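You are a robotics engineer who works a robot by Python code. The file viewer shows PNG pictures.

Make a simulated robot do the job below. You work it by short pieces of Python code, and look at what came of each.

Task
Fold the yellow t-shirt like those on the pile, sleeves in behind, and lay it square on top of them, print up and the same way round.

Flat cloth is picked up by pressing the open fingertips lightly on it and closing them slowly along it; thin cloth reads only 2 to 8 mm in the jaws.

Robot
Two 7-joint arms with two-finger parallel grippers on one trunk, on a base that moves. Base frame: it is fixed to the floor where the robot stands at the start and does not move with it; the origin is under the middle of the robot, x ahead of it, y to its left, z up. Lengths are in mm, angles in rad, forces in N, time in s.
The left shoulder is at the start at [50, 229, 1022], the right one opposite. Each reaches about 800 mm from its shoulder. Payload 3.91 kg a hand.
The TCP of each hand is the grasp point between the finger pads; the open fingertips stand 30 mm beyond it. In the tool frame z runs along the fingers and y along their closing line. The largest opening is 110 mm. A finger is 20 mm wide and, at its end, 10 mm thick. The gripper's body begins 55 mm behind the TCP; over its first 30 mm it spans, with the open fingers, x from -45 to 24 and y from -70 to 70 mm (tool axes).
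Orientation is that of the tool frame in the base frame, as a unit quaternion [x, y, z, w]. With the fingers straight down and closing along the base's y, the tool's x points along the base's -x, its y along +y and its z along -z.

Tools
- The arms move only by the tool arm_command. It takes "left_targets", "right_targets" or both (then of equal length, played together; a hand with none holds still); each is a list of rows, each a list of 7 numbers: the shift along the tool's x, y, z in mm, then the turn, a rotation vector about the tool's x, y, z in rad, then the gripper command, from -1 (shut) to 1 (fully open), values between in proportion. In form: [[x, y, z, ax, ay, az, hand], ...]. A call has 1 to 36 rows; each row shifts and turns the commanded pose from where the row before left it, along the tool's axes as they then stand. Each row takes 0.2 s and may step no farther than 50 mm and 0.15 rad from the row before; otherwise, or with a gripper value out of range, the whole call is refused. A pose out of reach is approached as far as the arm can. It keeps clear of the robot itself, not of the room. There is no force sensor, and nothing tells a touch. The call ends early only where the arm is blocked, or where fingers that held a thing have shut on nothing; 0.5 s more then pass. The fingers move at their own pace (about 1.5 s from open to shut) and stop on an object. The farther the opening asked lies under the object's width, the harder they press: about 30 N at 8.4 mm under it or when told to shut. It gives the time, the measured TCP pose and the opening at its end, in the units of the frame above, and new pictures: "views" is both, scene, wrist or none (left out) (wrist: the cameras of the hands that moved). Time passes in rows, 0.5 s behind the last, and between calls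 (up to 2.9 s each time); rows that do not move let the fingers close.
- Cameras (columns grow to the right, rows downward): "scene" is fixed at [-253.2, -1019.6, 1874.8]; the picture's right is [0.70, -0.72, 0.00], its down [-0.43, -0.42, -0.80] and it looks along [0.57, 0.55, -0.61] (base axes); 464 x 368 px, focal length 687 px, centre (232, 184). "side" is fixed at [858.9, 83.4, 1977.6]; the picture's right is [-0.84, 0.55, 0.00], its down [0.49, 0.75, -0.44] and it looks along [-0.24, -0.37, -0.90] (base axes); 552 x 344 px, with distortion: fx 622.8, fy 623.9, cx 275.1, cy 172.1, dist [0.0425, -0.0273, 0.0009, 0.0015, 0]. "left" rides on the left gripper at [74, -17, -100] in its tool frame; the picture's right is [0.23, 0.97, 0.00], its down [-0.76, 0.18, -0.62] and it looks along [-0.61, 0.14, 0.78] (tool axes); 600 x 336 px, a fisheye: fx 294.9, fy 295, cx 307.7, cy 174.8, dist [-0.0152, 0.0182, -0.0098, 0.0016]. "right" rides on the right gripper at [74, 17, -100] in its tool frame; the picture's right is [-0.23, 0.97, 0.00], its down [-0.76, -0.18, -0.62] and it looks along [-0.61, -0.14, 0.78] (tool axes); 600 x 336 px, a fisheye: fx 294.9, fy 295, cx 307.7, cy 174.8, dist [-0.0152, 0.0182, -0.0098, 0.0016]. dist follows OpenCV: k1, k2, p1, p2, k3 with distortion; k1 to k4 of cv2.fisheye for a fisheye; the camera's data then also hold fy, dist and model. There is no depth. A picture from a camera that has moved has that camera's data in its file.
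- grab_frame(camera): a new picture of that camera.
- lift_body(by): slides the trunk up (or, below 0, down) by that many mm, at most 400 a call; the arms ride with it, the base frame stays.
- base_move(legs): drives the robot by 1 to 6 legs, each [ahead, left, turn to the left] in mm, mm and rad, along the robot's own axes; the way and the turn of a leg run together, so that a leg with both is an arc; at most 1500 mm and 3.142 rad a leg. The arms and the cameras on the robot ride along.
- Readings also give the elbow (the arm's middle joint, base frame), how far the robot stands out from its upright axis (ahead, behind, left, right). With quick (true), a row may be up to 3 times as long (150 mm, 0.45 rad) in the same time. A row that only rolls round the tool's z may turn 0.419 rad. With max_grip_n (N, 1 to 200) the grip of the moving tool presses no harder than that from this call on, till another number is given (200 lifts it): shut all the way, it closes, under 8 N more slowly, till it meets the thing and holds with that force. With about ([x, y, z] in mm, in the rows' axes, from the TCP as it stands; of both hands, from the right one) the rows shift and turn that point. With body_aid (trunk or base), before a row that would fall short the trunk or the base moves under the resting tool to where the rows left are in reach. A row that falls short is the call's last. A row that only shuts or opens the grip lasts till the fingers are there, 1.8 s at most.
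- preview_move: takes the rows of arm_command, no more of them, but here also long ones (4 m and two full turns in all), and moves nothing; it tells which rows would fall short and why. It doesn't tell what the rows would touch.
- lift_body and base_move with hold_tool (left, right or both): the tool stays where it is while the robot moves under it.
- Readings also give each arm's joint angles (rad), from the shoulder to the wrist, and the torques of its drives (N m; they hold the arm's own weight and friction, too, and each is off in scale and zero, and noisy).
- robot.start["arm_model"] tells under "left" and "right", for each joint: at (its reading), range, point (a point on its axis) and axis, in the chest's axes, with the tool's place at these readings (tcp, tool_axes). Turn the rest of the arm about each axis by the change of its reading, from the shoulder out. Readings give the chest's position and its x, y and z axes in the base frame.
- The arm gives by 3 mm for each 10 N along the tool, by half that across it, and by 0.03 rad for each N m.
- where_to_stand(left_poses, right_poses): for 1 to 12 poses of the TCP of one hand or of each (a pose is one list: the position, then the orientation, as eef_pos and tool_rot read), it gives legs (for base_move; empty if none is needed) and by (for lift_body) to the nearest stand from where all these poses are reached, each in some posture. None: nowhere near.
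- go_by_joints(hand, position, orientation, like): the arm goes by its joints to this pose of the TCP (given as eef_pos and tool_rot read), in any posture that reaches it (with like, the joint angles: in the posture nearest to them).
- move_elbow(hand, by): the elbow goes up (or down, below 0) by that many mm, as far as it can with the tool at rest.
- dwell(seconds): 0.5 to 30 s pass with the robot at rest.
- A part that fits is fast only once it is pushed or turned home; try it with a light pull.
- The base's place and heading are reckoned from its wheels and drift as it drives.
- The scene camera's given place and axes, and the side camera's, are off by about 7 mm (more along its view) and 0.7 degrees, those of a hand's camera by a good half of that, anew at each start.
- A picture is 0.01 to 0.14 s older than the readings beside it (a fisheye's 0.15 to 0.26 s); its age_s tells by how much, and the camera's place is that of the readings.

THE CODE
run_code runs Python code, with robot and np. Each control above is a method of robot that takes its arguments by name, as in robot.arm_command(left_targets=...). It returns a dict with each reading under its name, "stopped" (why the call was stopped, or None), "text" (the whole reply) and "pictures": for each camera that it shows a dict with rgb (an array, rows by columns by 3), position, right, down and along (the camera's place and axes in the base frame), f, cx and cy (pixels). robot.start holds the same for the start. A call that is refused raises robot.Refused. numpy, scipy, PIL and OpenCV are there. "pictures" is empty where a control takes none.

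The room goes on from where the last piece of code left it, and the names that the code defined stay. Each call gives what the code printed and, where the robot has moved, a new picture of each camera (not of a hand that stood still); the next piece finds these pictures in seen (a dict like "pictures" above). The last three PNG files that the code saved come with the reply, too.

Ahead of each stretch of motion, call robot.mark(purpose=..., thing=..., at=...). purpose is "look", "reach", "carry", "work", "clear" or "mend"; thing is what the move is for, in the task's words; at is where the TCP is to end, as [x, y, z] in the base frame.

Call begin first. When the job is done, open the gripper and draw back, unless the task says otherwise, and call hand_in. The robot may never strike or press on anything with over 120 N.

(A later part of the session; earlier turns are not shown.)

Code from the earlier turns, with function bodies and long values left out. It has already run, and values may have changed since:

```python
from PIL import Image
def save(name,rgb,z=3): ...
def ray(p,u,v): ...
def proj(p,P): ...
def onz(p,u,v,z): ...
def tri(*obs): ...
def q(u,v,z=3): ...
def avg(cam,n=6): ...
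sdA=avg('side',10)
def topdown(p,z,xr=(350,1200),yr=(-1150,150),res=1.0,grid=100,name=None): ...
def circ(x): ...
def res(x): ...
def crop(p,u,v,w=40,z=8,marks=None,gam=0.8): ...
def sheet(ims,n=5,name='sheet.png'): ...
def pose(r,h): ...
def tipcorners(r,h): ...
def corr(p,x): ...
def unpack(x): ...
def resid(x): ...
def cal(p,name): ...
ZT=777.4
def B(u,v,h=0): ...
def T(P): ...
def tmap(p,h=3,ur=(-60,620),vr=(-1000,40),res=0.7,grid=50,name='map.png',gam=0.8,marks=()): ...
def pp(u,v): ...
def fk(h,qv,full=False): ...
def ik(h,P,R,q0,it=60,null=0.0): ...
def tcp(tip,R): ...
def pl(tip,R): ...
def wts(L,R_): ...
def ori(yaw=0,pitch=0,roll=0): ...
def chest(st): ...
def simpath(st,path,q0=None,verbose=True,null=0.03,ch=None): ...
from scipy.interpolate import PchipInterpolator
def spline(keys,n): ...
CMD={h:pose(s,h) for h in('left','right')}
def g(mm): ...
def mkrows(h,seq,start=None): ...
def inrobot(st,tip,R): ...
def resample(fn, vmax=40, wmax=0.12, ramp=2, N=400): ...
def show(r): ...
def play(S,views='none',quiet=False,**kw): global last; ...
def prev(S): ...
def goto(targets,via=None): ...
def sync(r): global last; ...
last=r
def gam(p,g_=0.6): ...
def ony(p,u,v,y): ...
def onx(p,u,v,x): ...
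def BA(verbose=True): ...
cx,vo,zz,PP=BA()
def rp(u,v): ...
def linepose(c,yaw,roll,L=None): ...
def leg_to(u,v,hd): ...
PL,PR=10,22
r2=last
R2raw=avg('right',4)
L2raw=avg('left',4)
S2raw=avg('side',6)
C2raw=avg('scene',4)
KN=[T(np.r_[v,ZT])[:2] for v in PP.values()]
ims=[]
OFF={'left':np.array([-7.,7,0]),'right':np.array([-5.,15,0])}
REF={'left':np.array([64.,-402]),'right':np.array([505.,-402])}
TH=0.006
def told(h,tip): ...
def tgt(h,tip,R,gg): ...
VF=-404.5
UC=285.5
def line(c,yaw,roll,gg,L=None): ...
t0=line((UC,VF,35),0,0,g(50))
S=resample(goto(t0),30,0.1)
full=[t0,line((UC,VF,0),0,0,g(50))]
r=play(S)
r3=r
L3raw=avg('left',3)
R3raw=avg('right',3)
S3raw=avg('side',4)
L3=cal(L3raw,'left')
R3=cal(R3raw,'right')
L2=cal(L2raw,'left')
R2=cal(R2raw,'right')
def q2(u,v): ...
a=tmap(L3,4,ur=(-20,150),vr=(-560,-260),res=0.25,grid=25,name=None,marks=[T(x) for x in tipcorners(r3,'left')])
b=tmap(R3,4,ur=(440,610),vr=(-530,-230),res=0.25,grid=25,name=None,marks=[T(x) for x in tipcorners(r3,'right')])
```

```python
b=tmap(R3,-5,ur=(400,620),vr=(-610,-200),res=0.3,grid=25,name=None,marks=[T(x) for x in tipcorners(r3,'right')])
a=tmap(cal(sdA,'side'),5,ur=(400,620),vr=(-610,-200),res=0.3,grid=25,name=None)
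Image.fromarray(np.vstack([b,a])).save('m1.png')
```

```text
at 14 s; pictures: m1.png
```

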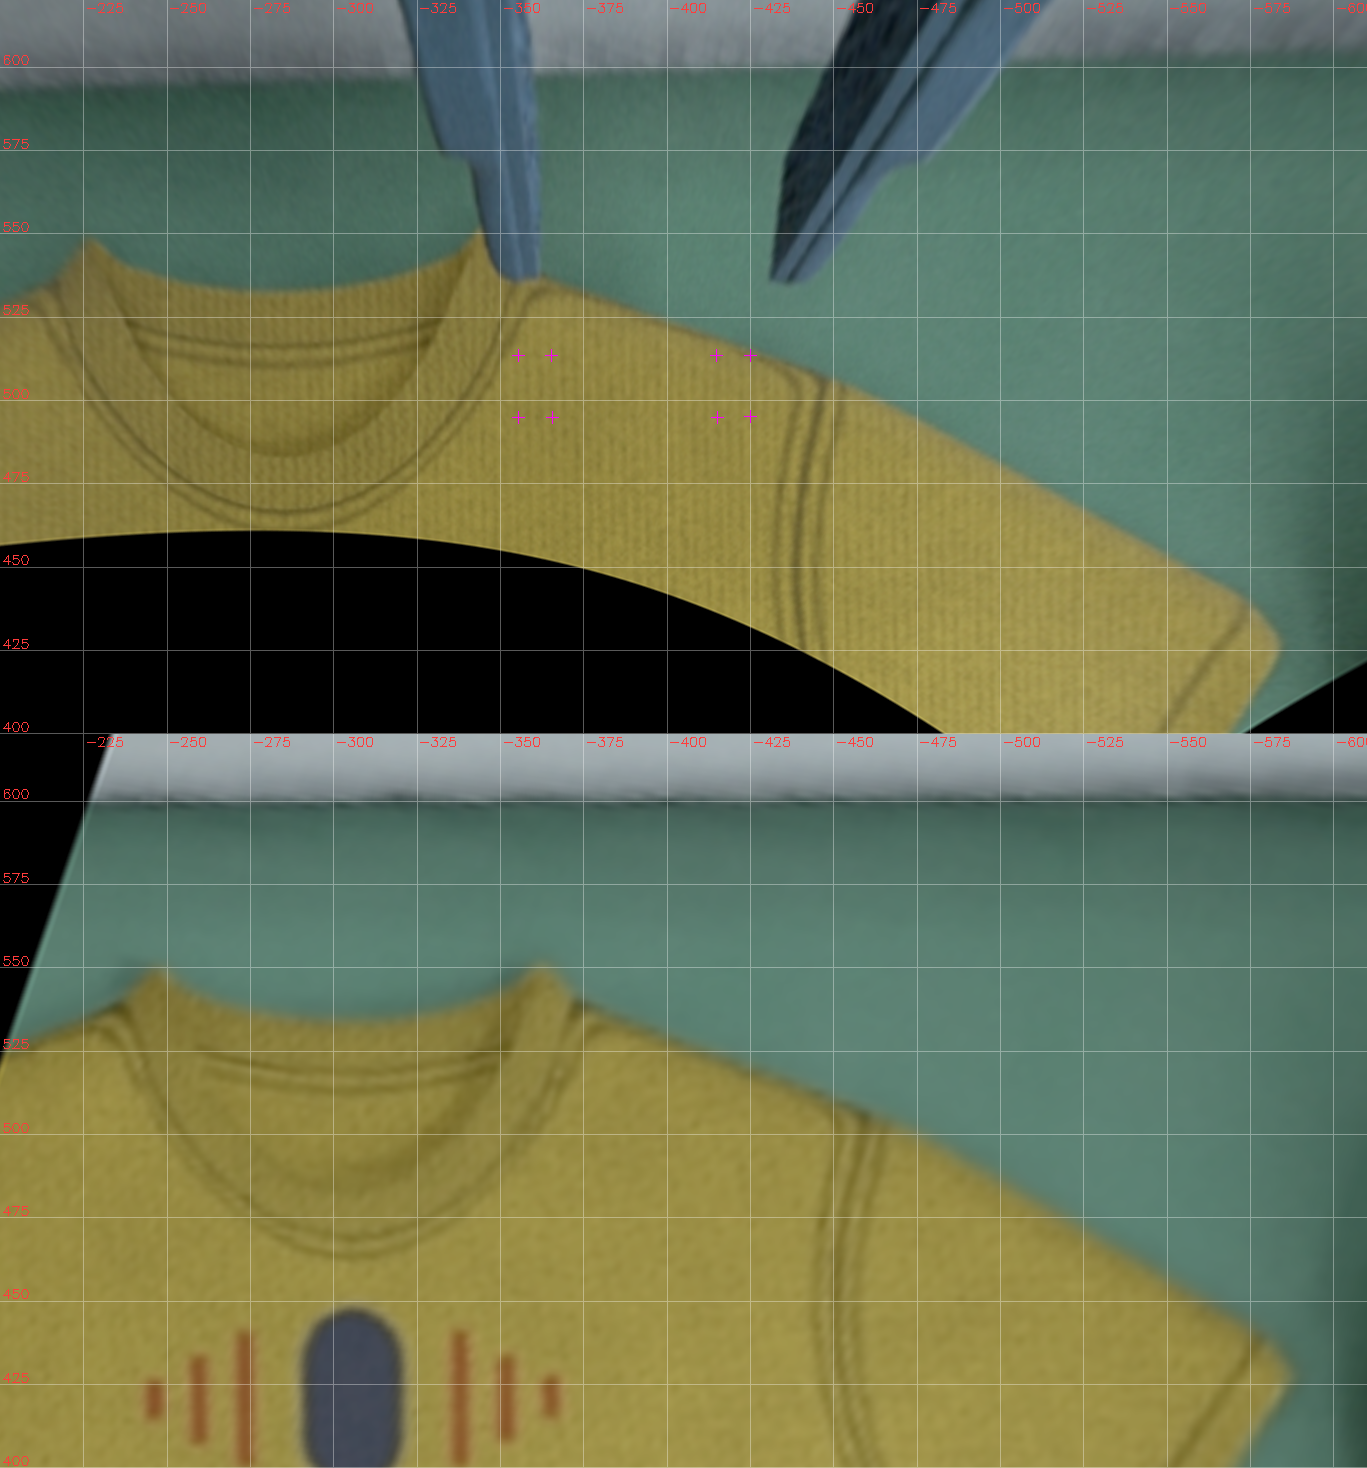

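```python
def both(hl,hr,gg):
    return {'left':tgt('left',(62,VF,hl),ori(180,PL,0),gg),'right':tgt('right',(509,VF+1,hr),ori(0,PR,0),gg)}
S=resample(goto(both(4,3,g(50))),10,0.1,ramp=1);print(len(S))
robot.mark(purpose='reach',thing='yellow t-shirt',at=[float(x) for x in S[-1]['right'][0]])
r=play(S)
def wrist(n=3,name='a.png',g_=.8):
    a,b=avg('left',n),avg('right',n)
    Image.fromarray(np.vstack([gam(a,g_),gam(b,g_)])).resize((1200,1344),Image.BICUBIC).save(name);return cal(a,'left'),cal(b,'right')
L4,R4=wrist()
```

```text
5
left tip [  55.  -397.6    6.2] err [-0.1  0.   2.3] 0.004 gap 50.1 q [ 2.4  -0.23 -2.2   2.04 -0.56  0.67  1.28] tq [7.56, 1.64, 1.85, -2.79, 0.09, -0.56, 0.01] el [  67. -209.  455.]
right tip [ 504.7 -389.1    6.9] err [ 0.6 -0.6  3.9] 0.002 gap 49.5 q [ 1.6   0.13 -1.79  0.85 -1.7   1.17 -2.26] tq [12.5, 0.99, 3.37, -1.04, 0.16, -0.09, 0.08] el [ 202. -589.  248.]
t 15.7 stopped None chest [298.8, -282.6, 1021.0]
at 16 s; pictures: scene, right, left, side, a.png
```

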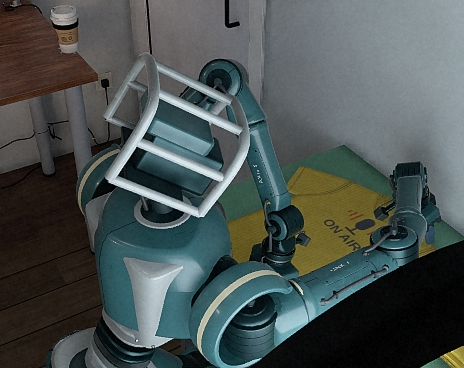

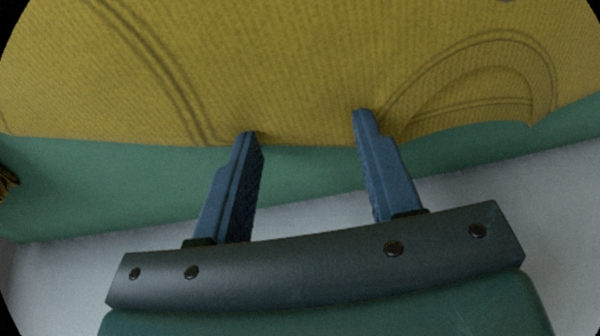

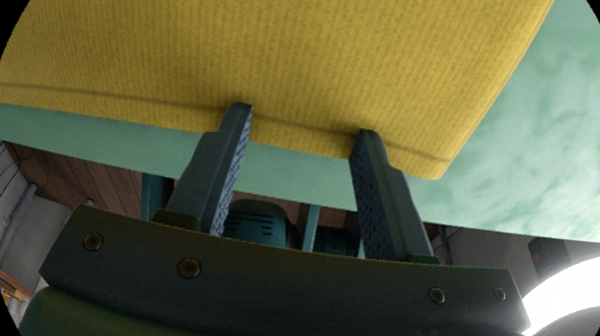

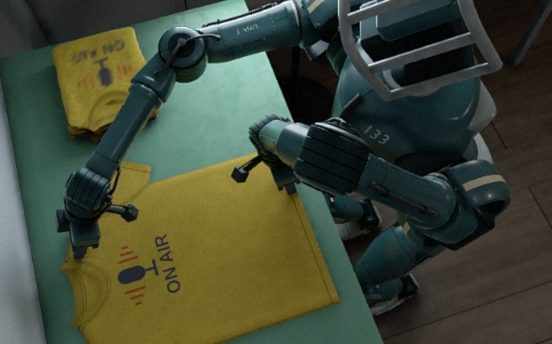

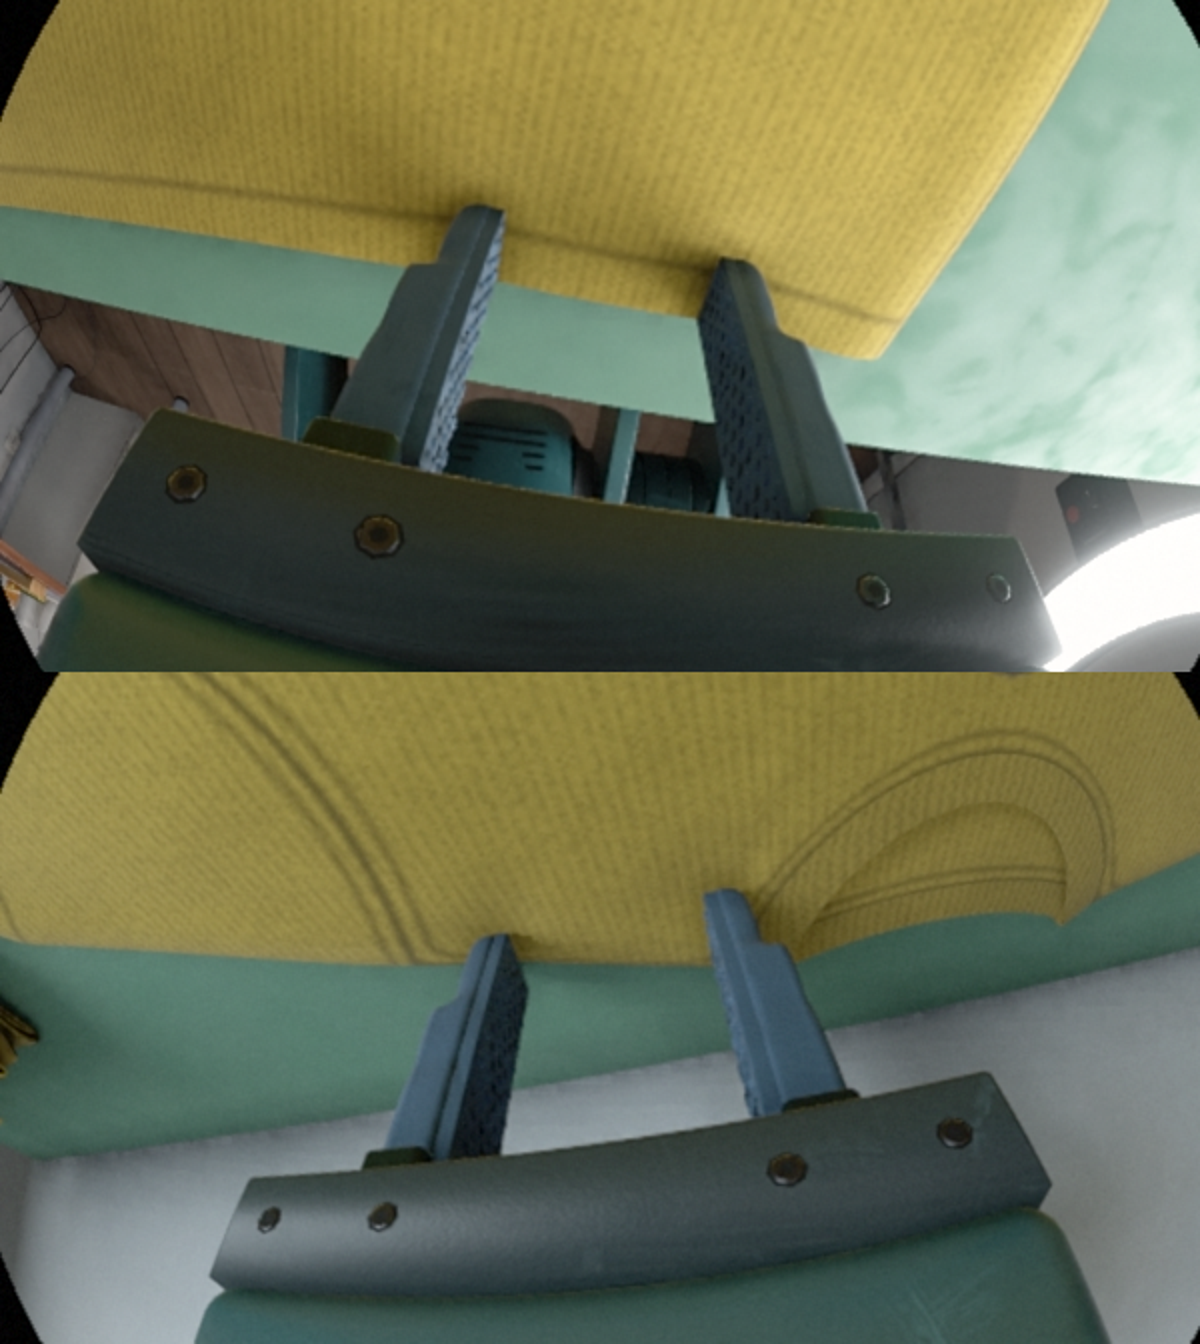

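```python
def closing(hands,start,step=5):
    gs=[g(x) for x in np.arange(start-step,13,-step)]+[-1,-1,-1]
    return [{h:(CMD[h][0],CMD[h][1],gg) for h in hands} for gg in gs]
robot.mark(purpose='reach',thing='yellow t-shirt',at=[float(x) for x in CMD['right'][0]])
r=play(closing(('left','right'),50))
L4,R4=wrist()
```

```text
left tip [  55.5 -398.3    6.4] err [ 0.5 -0.9  2.4] 0.001 gap 6.6 q [ 2.4  -0.23 -2.2   2.03 -0.56  0.68  1.29] tq [7.02, 1.91, 2.42, -2.6, 0.4, -0.2, 0.0] el [  67. -209.  455.]
right tip [ 505.  -389.4    7. ] err [ 0.7 -0.9  3.9] 0.008 gap 3.9 q [ 1.6   0.13 -1.79  0.86 -1.71  1.17 -2.25] tq [12.6, 0.4, 3.79, -1.12, 0.08, -0.11, 0.01] el [ 202. -590.  250.]
t 24.1 stopped None chest [298.9, -282.7, 1020.8]
at 24 s; pictures: scene, right, left, side, a.png
```

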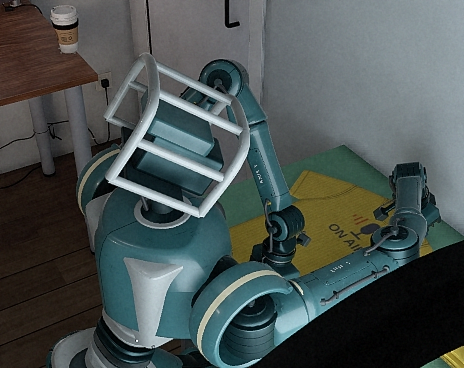

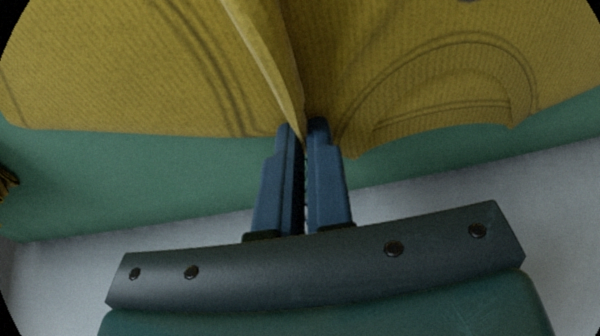

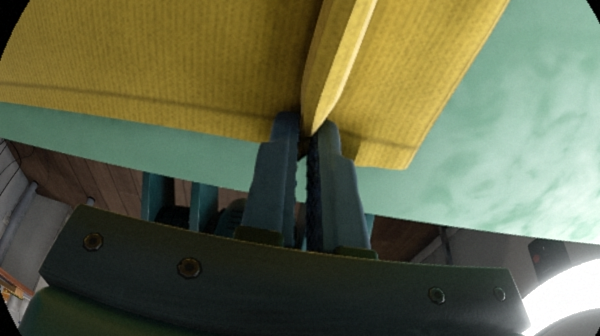

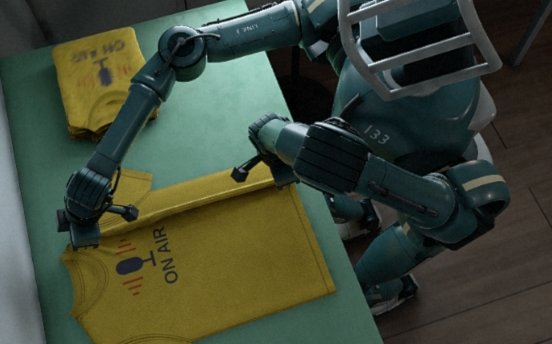

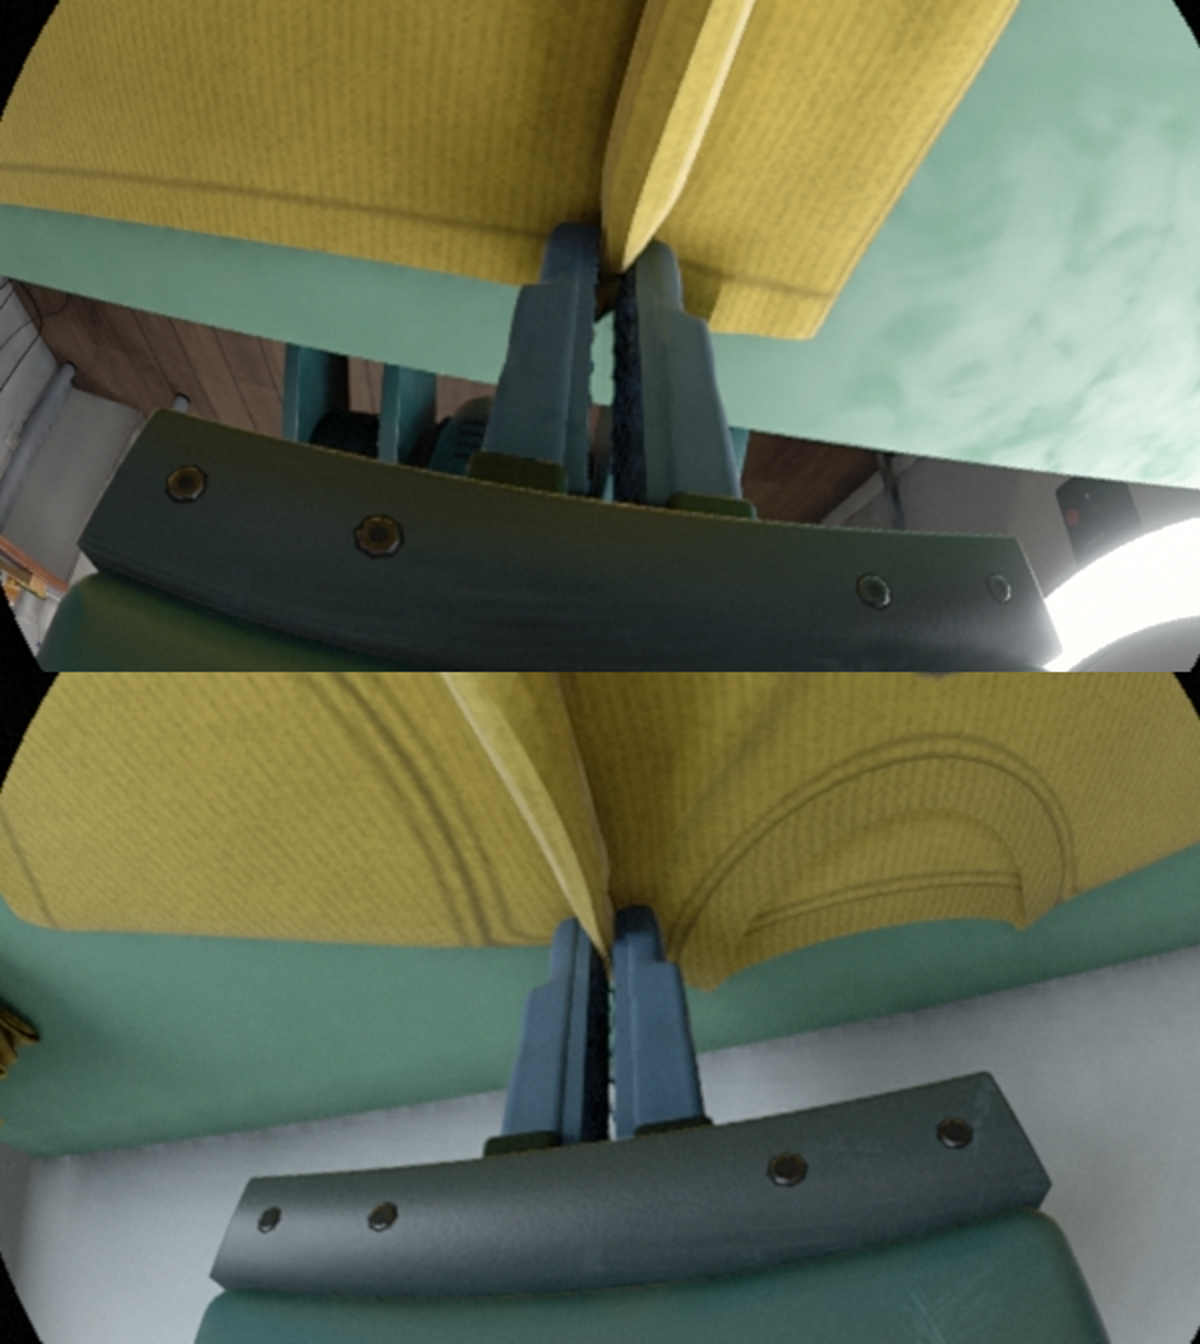

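```python
def sp(keys):
    keys=np.array(keys,float);return PchipInterpolator(np.linspace(0,1,len(keys)),keys)
f=sp([(UC,VF+.5,4,447),(UC,VF+6,50,449),(UC,-380,110,450)])
def fn(t):
    k=f(t);return line(k[:3],0,0,-1,k[3])
S=resample(fn,22,0.1);print(len(S),prev(S))
robot.mark(purpose='work',thing='yellow t-shirt',at=[float(x) for x in S[-1]['right'][0]])
r=play(S)
L4,R4=wrist()
def fixed(n=3):
    a,b=avg('side',n),avg('scene',n);save('side.png',gam(a,.75),3);save('scene.png',gam(b,.75),3);return cal(a,'side'),cal(b,'scene')
S4,C4=fixed()
```

```text
7 every row is in reach
left tip [  53.7 -373.2  110.1] err [ 0.3 -0.2  0.1] 0.001 gap 3.6 q [ 2.56  0.03 -2.06  2.07 -0.46  0.96  1.23] tq [7.43, 2.67, 3.04, -4.08, 0.38, -0.21, 0.01] el [  27. -135.  499.]
right tip [ 505.7 -365.6  110.4] err [ 0.2 -0.5  0.4] 0.007 gap 3.9 q [ 1.75  0.04 -1.72  0.73 -1.62  1.34 -2.33] tq [16.42, 0.77, 4.33, -2.17, -0.33, -0.18, 0.03] el [ 195. -561.  297.]
t 26.1 stopped None chest [299.5, -282.6, 1020.7]
at 27 s; pictures: scene, right, left, side, a.png, side.png, scene.png
```

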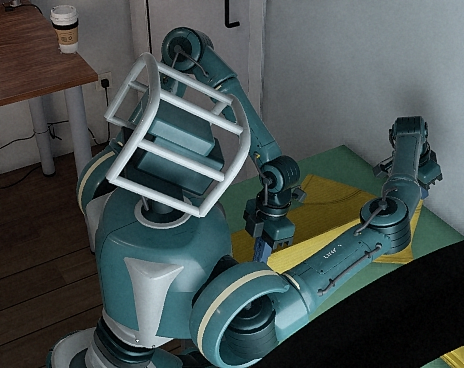

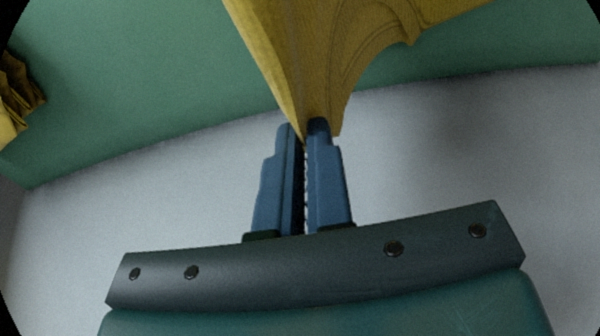

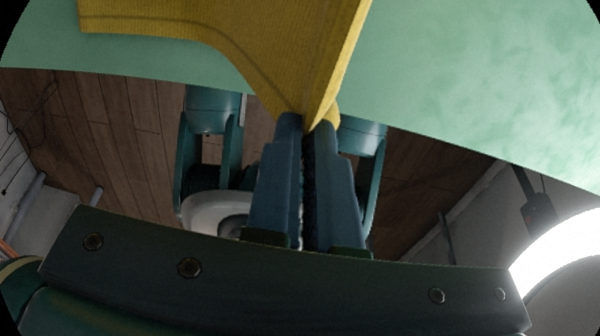

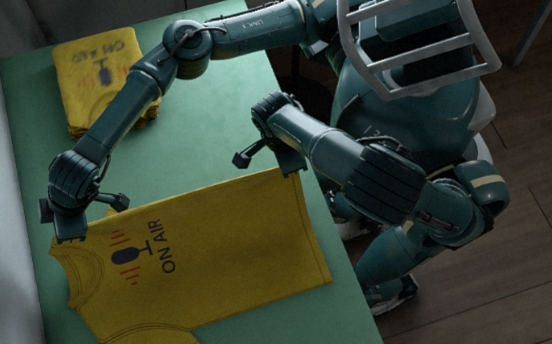

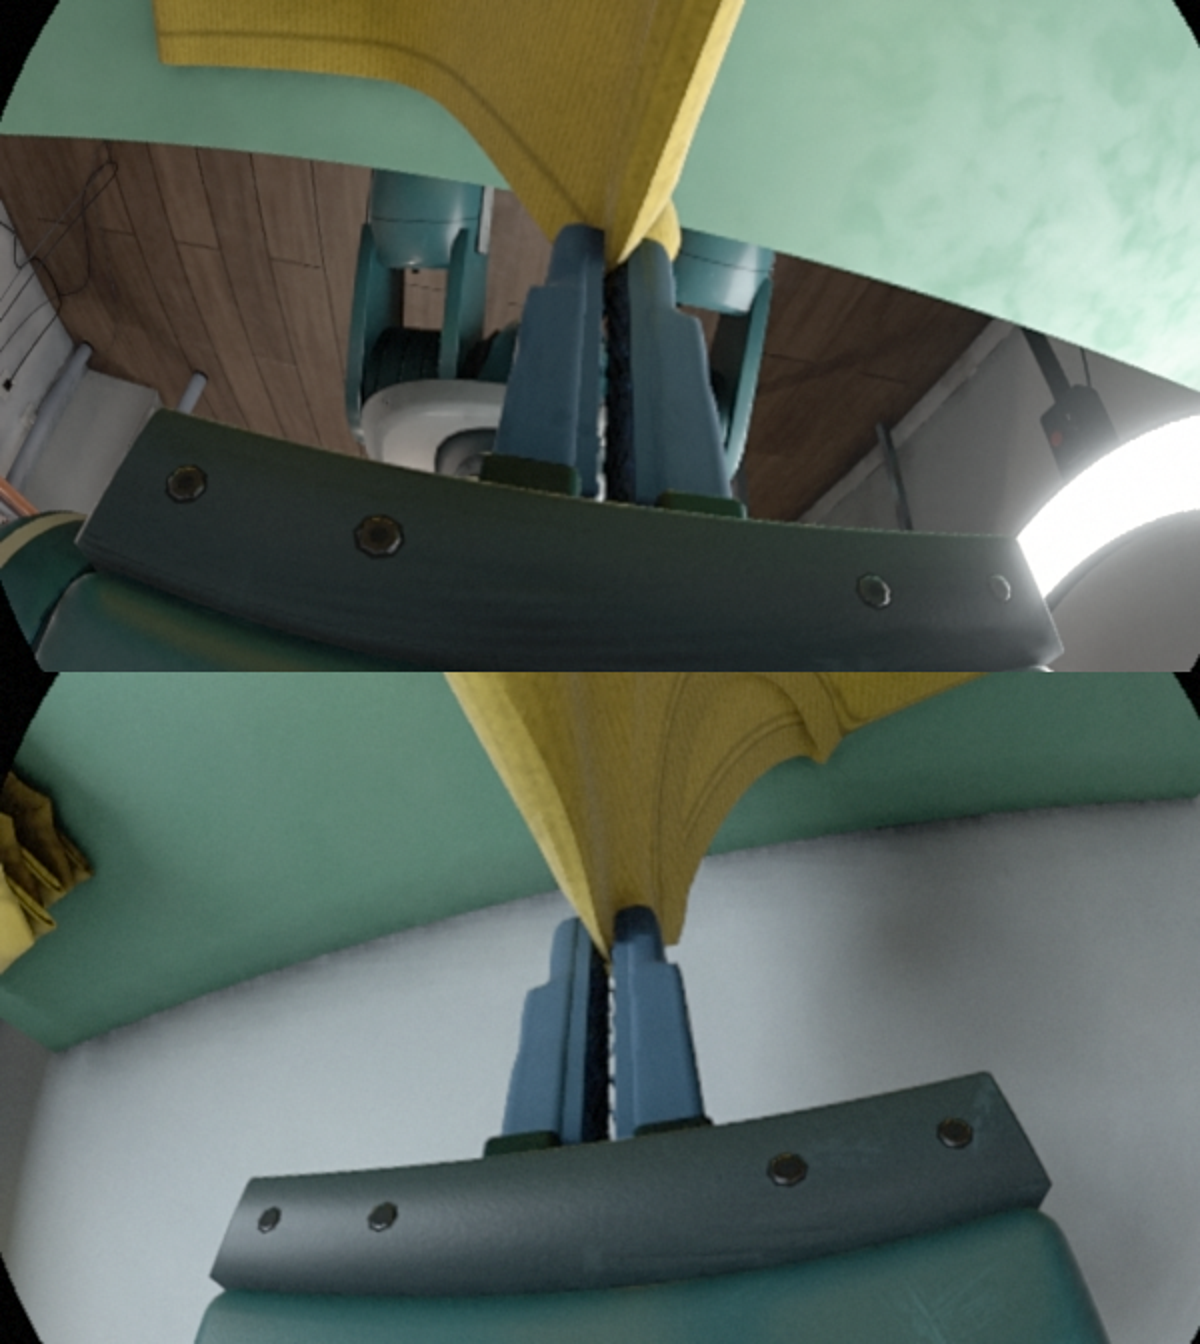

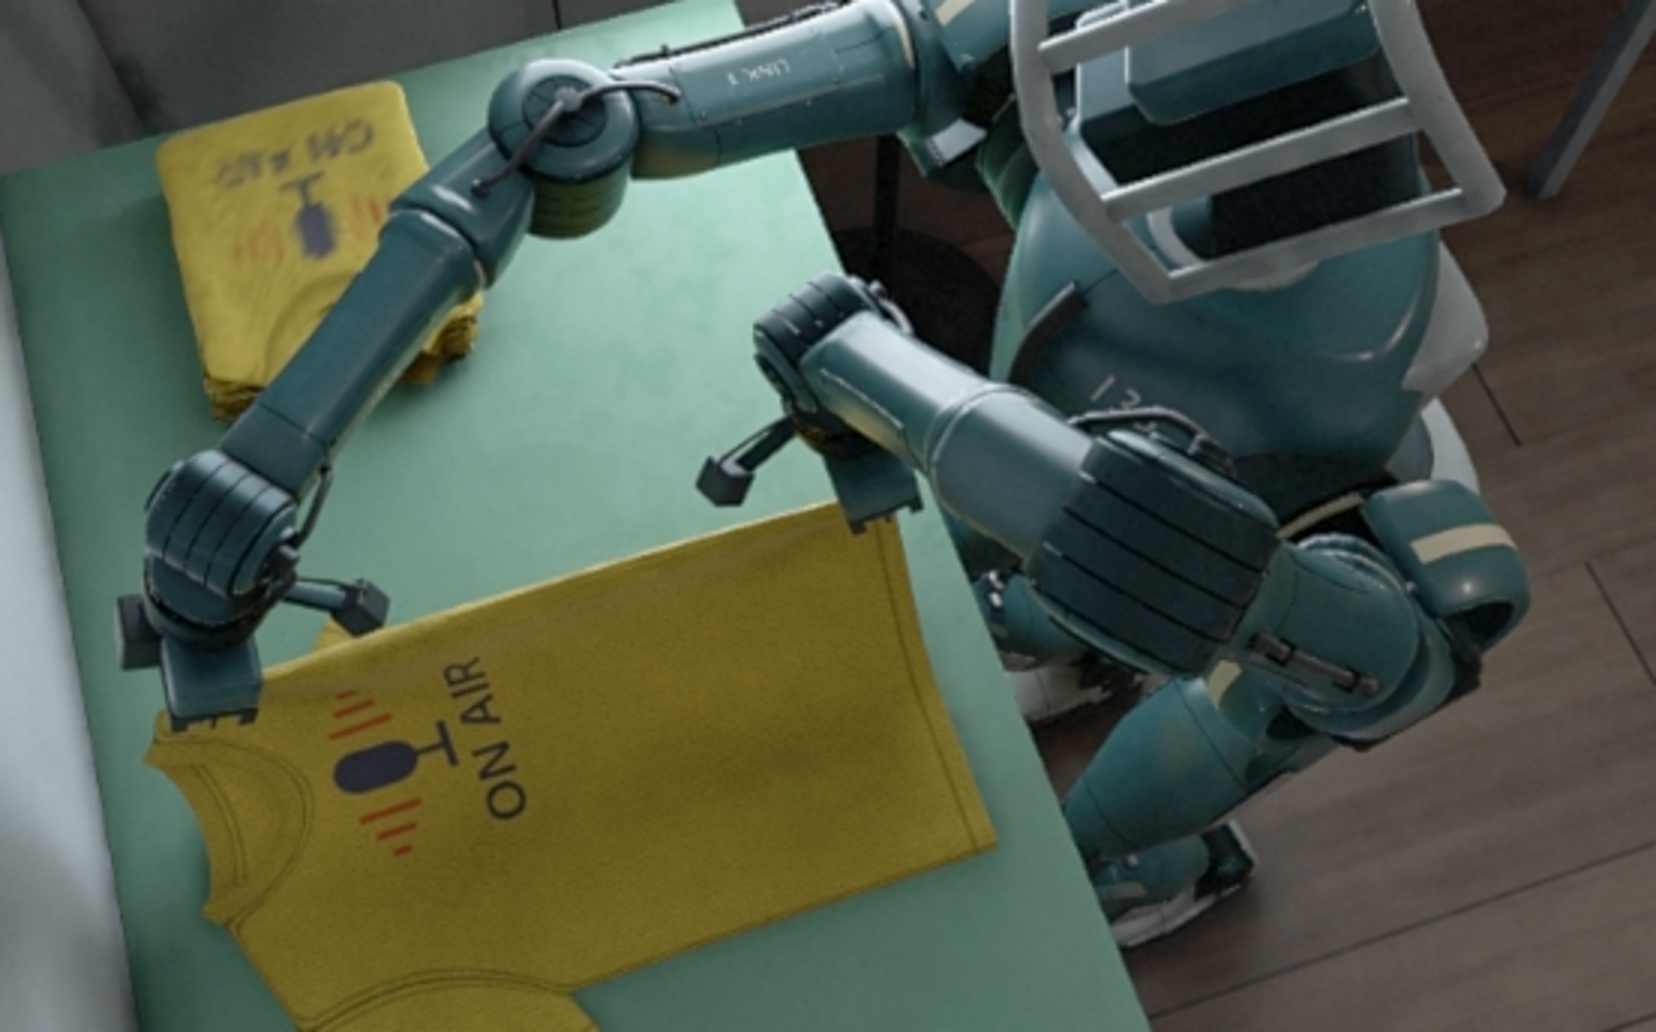

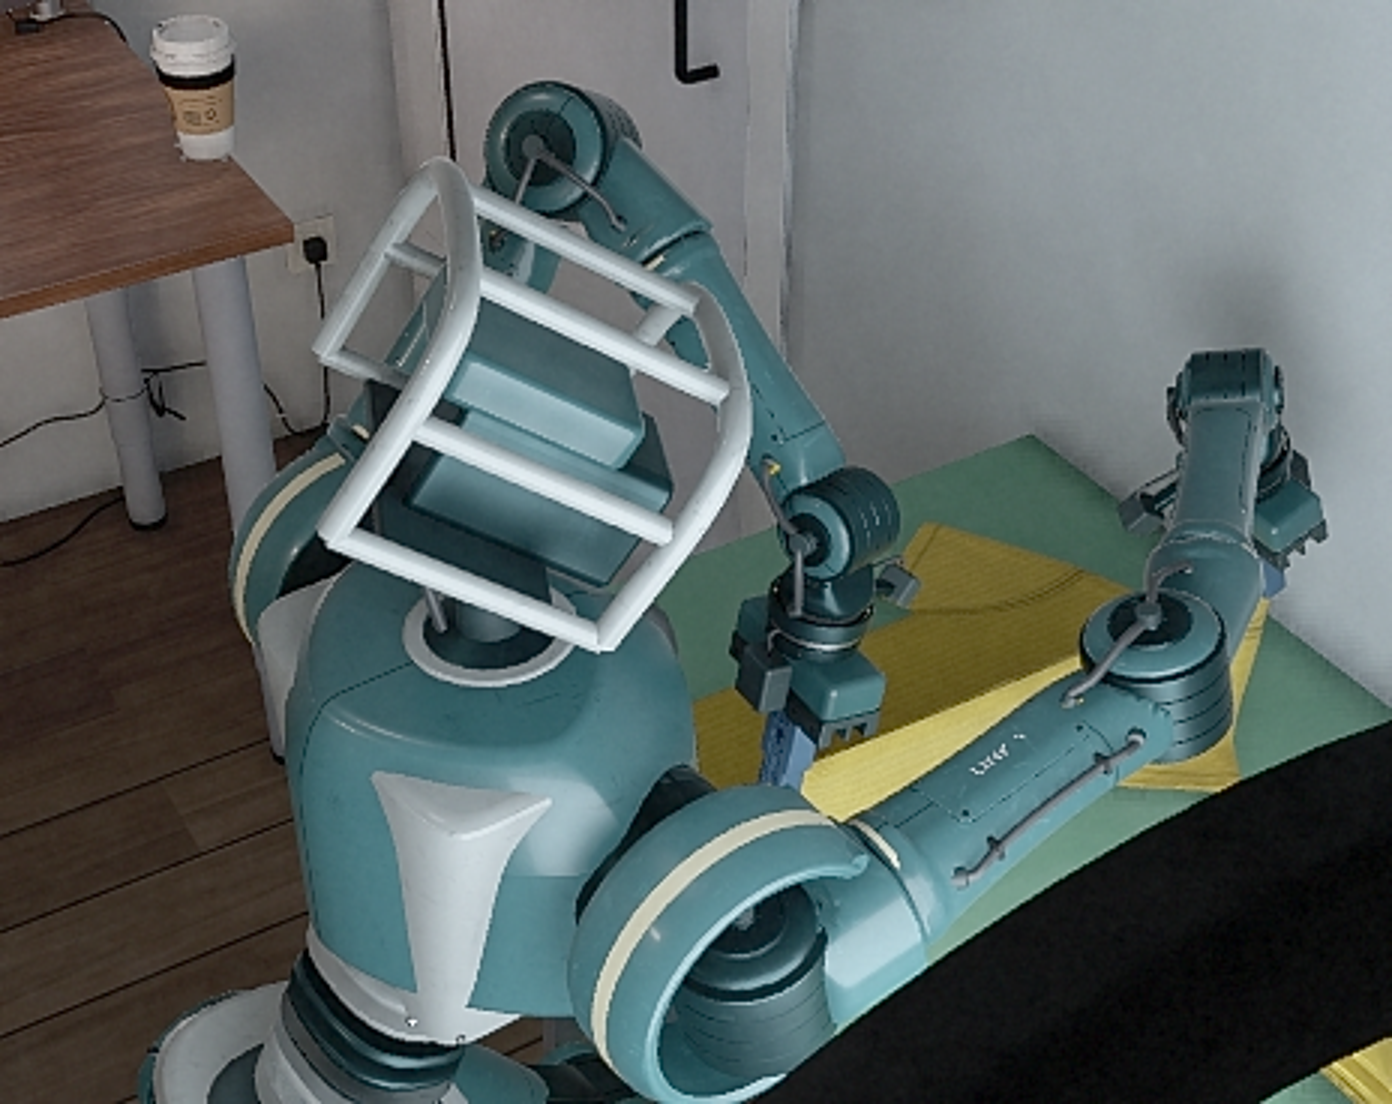

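```python
robot.mark(purpose='work',thing='yellow t-shirt',at=[float(x) for x in CMD['right'][0]+[0,0,190]])
r=robot.lift_body(by=190);old={h:CMD[h] for h in CMD};sync(r);show(r)
for h in old: print(h,(CMD[h][0]-old[h][0]))
LEN=450
fA=sp([(UC,-380,300,0,0),(245,-335,365,-27,4),(150,-308,388,-61,13),(45,-298,385,-90,18)])
def fnA(t):
    k=fA(t);return line(k[:3],k[3],k[4],-1)
SA=resample(fnA,35,0.09);print(len(SA),prev(SA))
fB=sp([(45,-298,385,-90,18),(165,-298,262,-90,16),(290,-298,138,-90,10),(412,-298,18,-90,0)])
def fnB(t):
    k=fB(t);return line(k[:3],k[3],k[4],-1)
SB=resample(fnB,30,0.09);print(len(SB),prev(SA+SB))
```

```text
left tip [  54.  -372.6  299.4] err [0. 0. 0.] 0.0 gap 3.6 q [ 2.56  0.03 -2.06  2.07 -0.47  0.96  1.24] tq [8.23, 3.33, 3.03, -4.62, 0.62, 0.04, -0.05] el [  28. -135.  688.]
right tip [ 505.6 -365.5  298.2] err [0. 0. 0.] 0.0 gap 3.9 q [ 1.75  0.04 -1.73  0.73 -1.62  1.34 -2.33] tq [16.66, 1.18, 4.77, -2.25, -0.26, -0.17, -0.05] el [ 195. -561.  487.]
t 29.6 stopped None chest [299.5, -282.7, 1211.1]
left [  0.712   0.202 189.356]
right [  0.007  -0.403 188.184]
21 every row is in reach
20 every row is in reach
at 30 s; pictures: scene, right, left, side
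```

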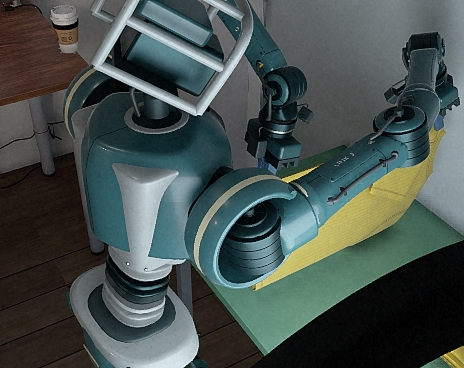

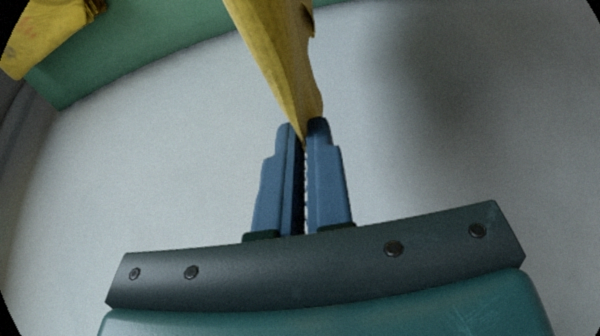

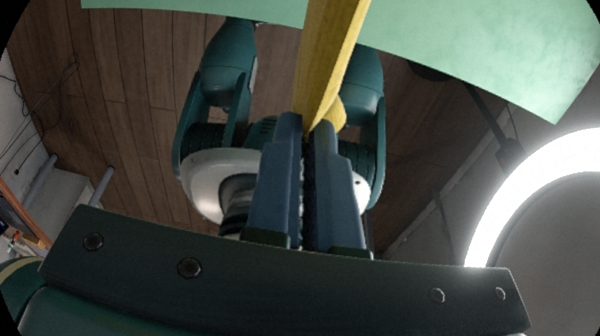

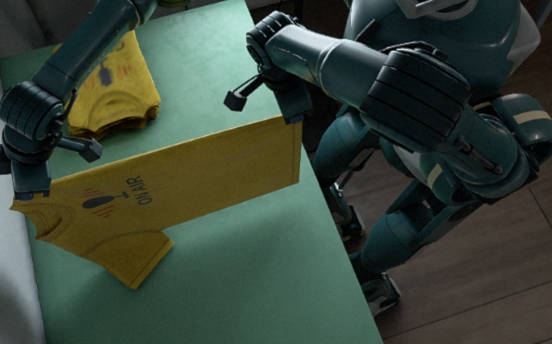

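```python
L5=cal(avg('left',3),'left');r5=last
robot.mark(purpose='work',thing='yellow t-shirt',at=[float(x) for x in SA[-1]['right'][0]])
r=play(SA)
L4,R4=wrist();S4,C4=fixed()
```

```text
left tip [ 36.  -66.5 385.4] err [ 0.1 -0.4  0.4] 0.005 gap 3.6 q [ 2.47  1.11 -1.97  2.24 -0.83  1.99 -0.56] tq [6.78, -5.27, 4.32, -4.2, 0.44, 0.17, -0.07] el [-73. 136. 551.]
right tip [  42.  -513.1  388.4] err [ 1.4 -2.4  3.4] 0.008 gap 3.6 q [ 2.53  0.52 -1.96  2.21 -0.53  1.68 -0.17] tq [6.58, 0.25, 3.76, -4.47, 0.33, 0.58, -0.03] el [  68. -719.  659.]
t 34.7 stopped None chest [299.5, -282.9, 1211.7]
at 37 s; pictures: scene, right, left, side, a.png, side.png, scene.png
```

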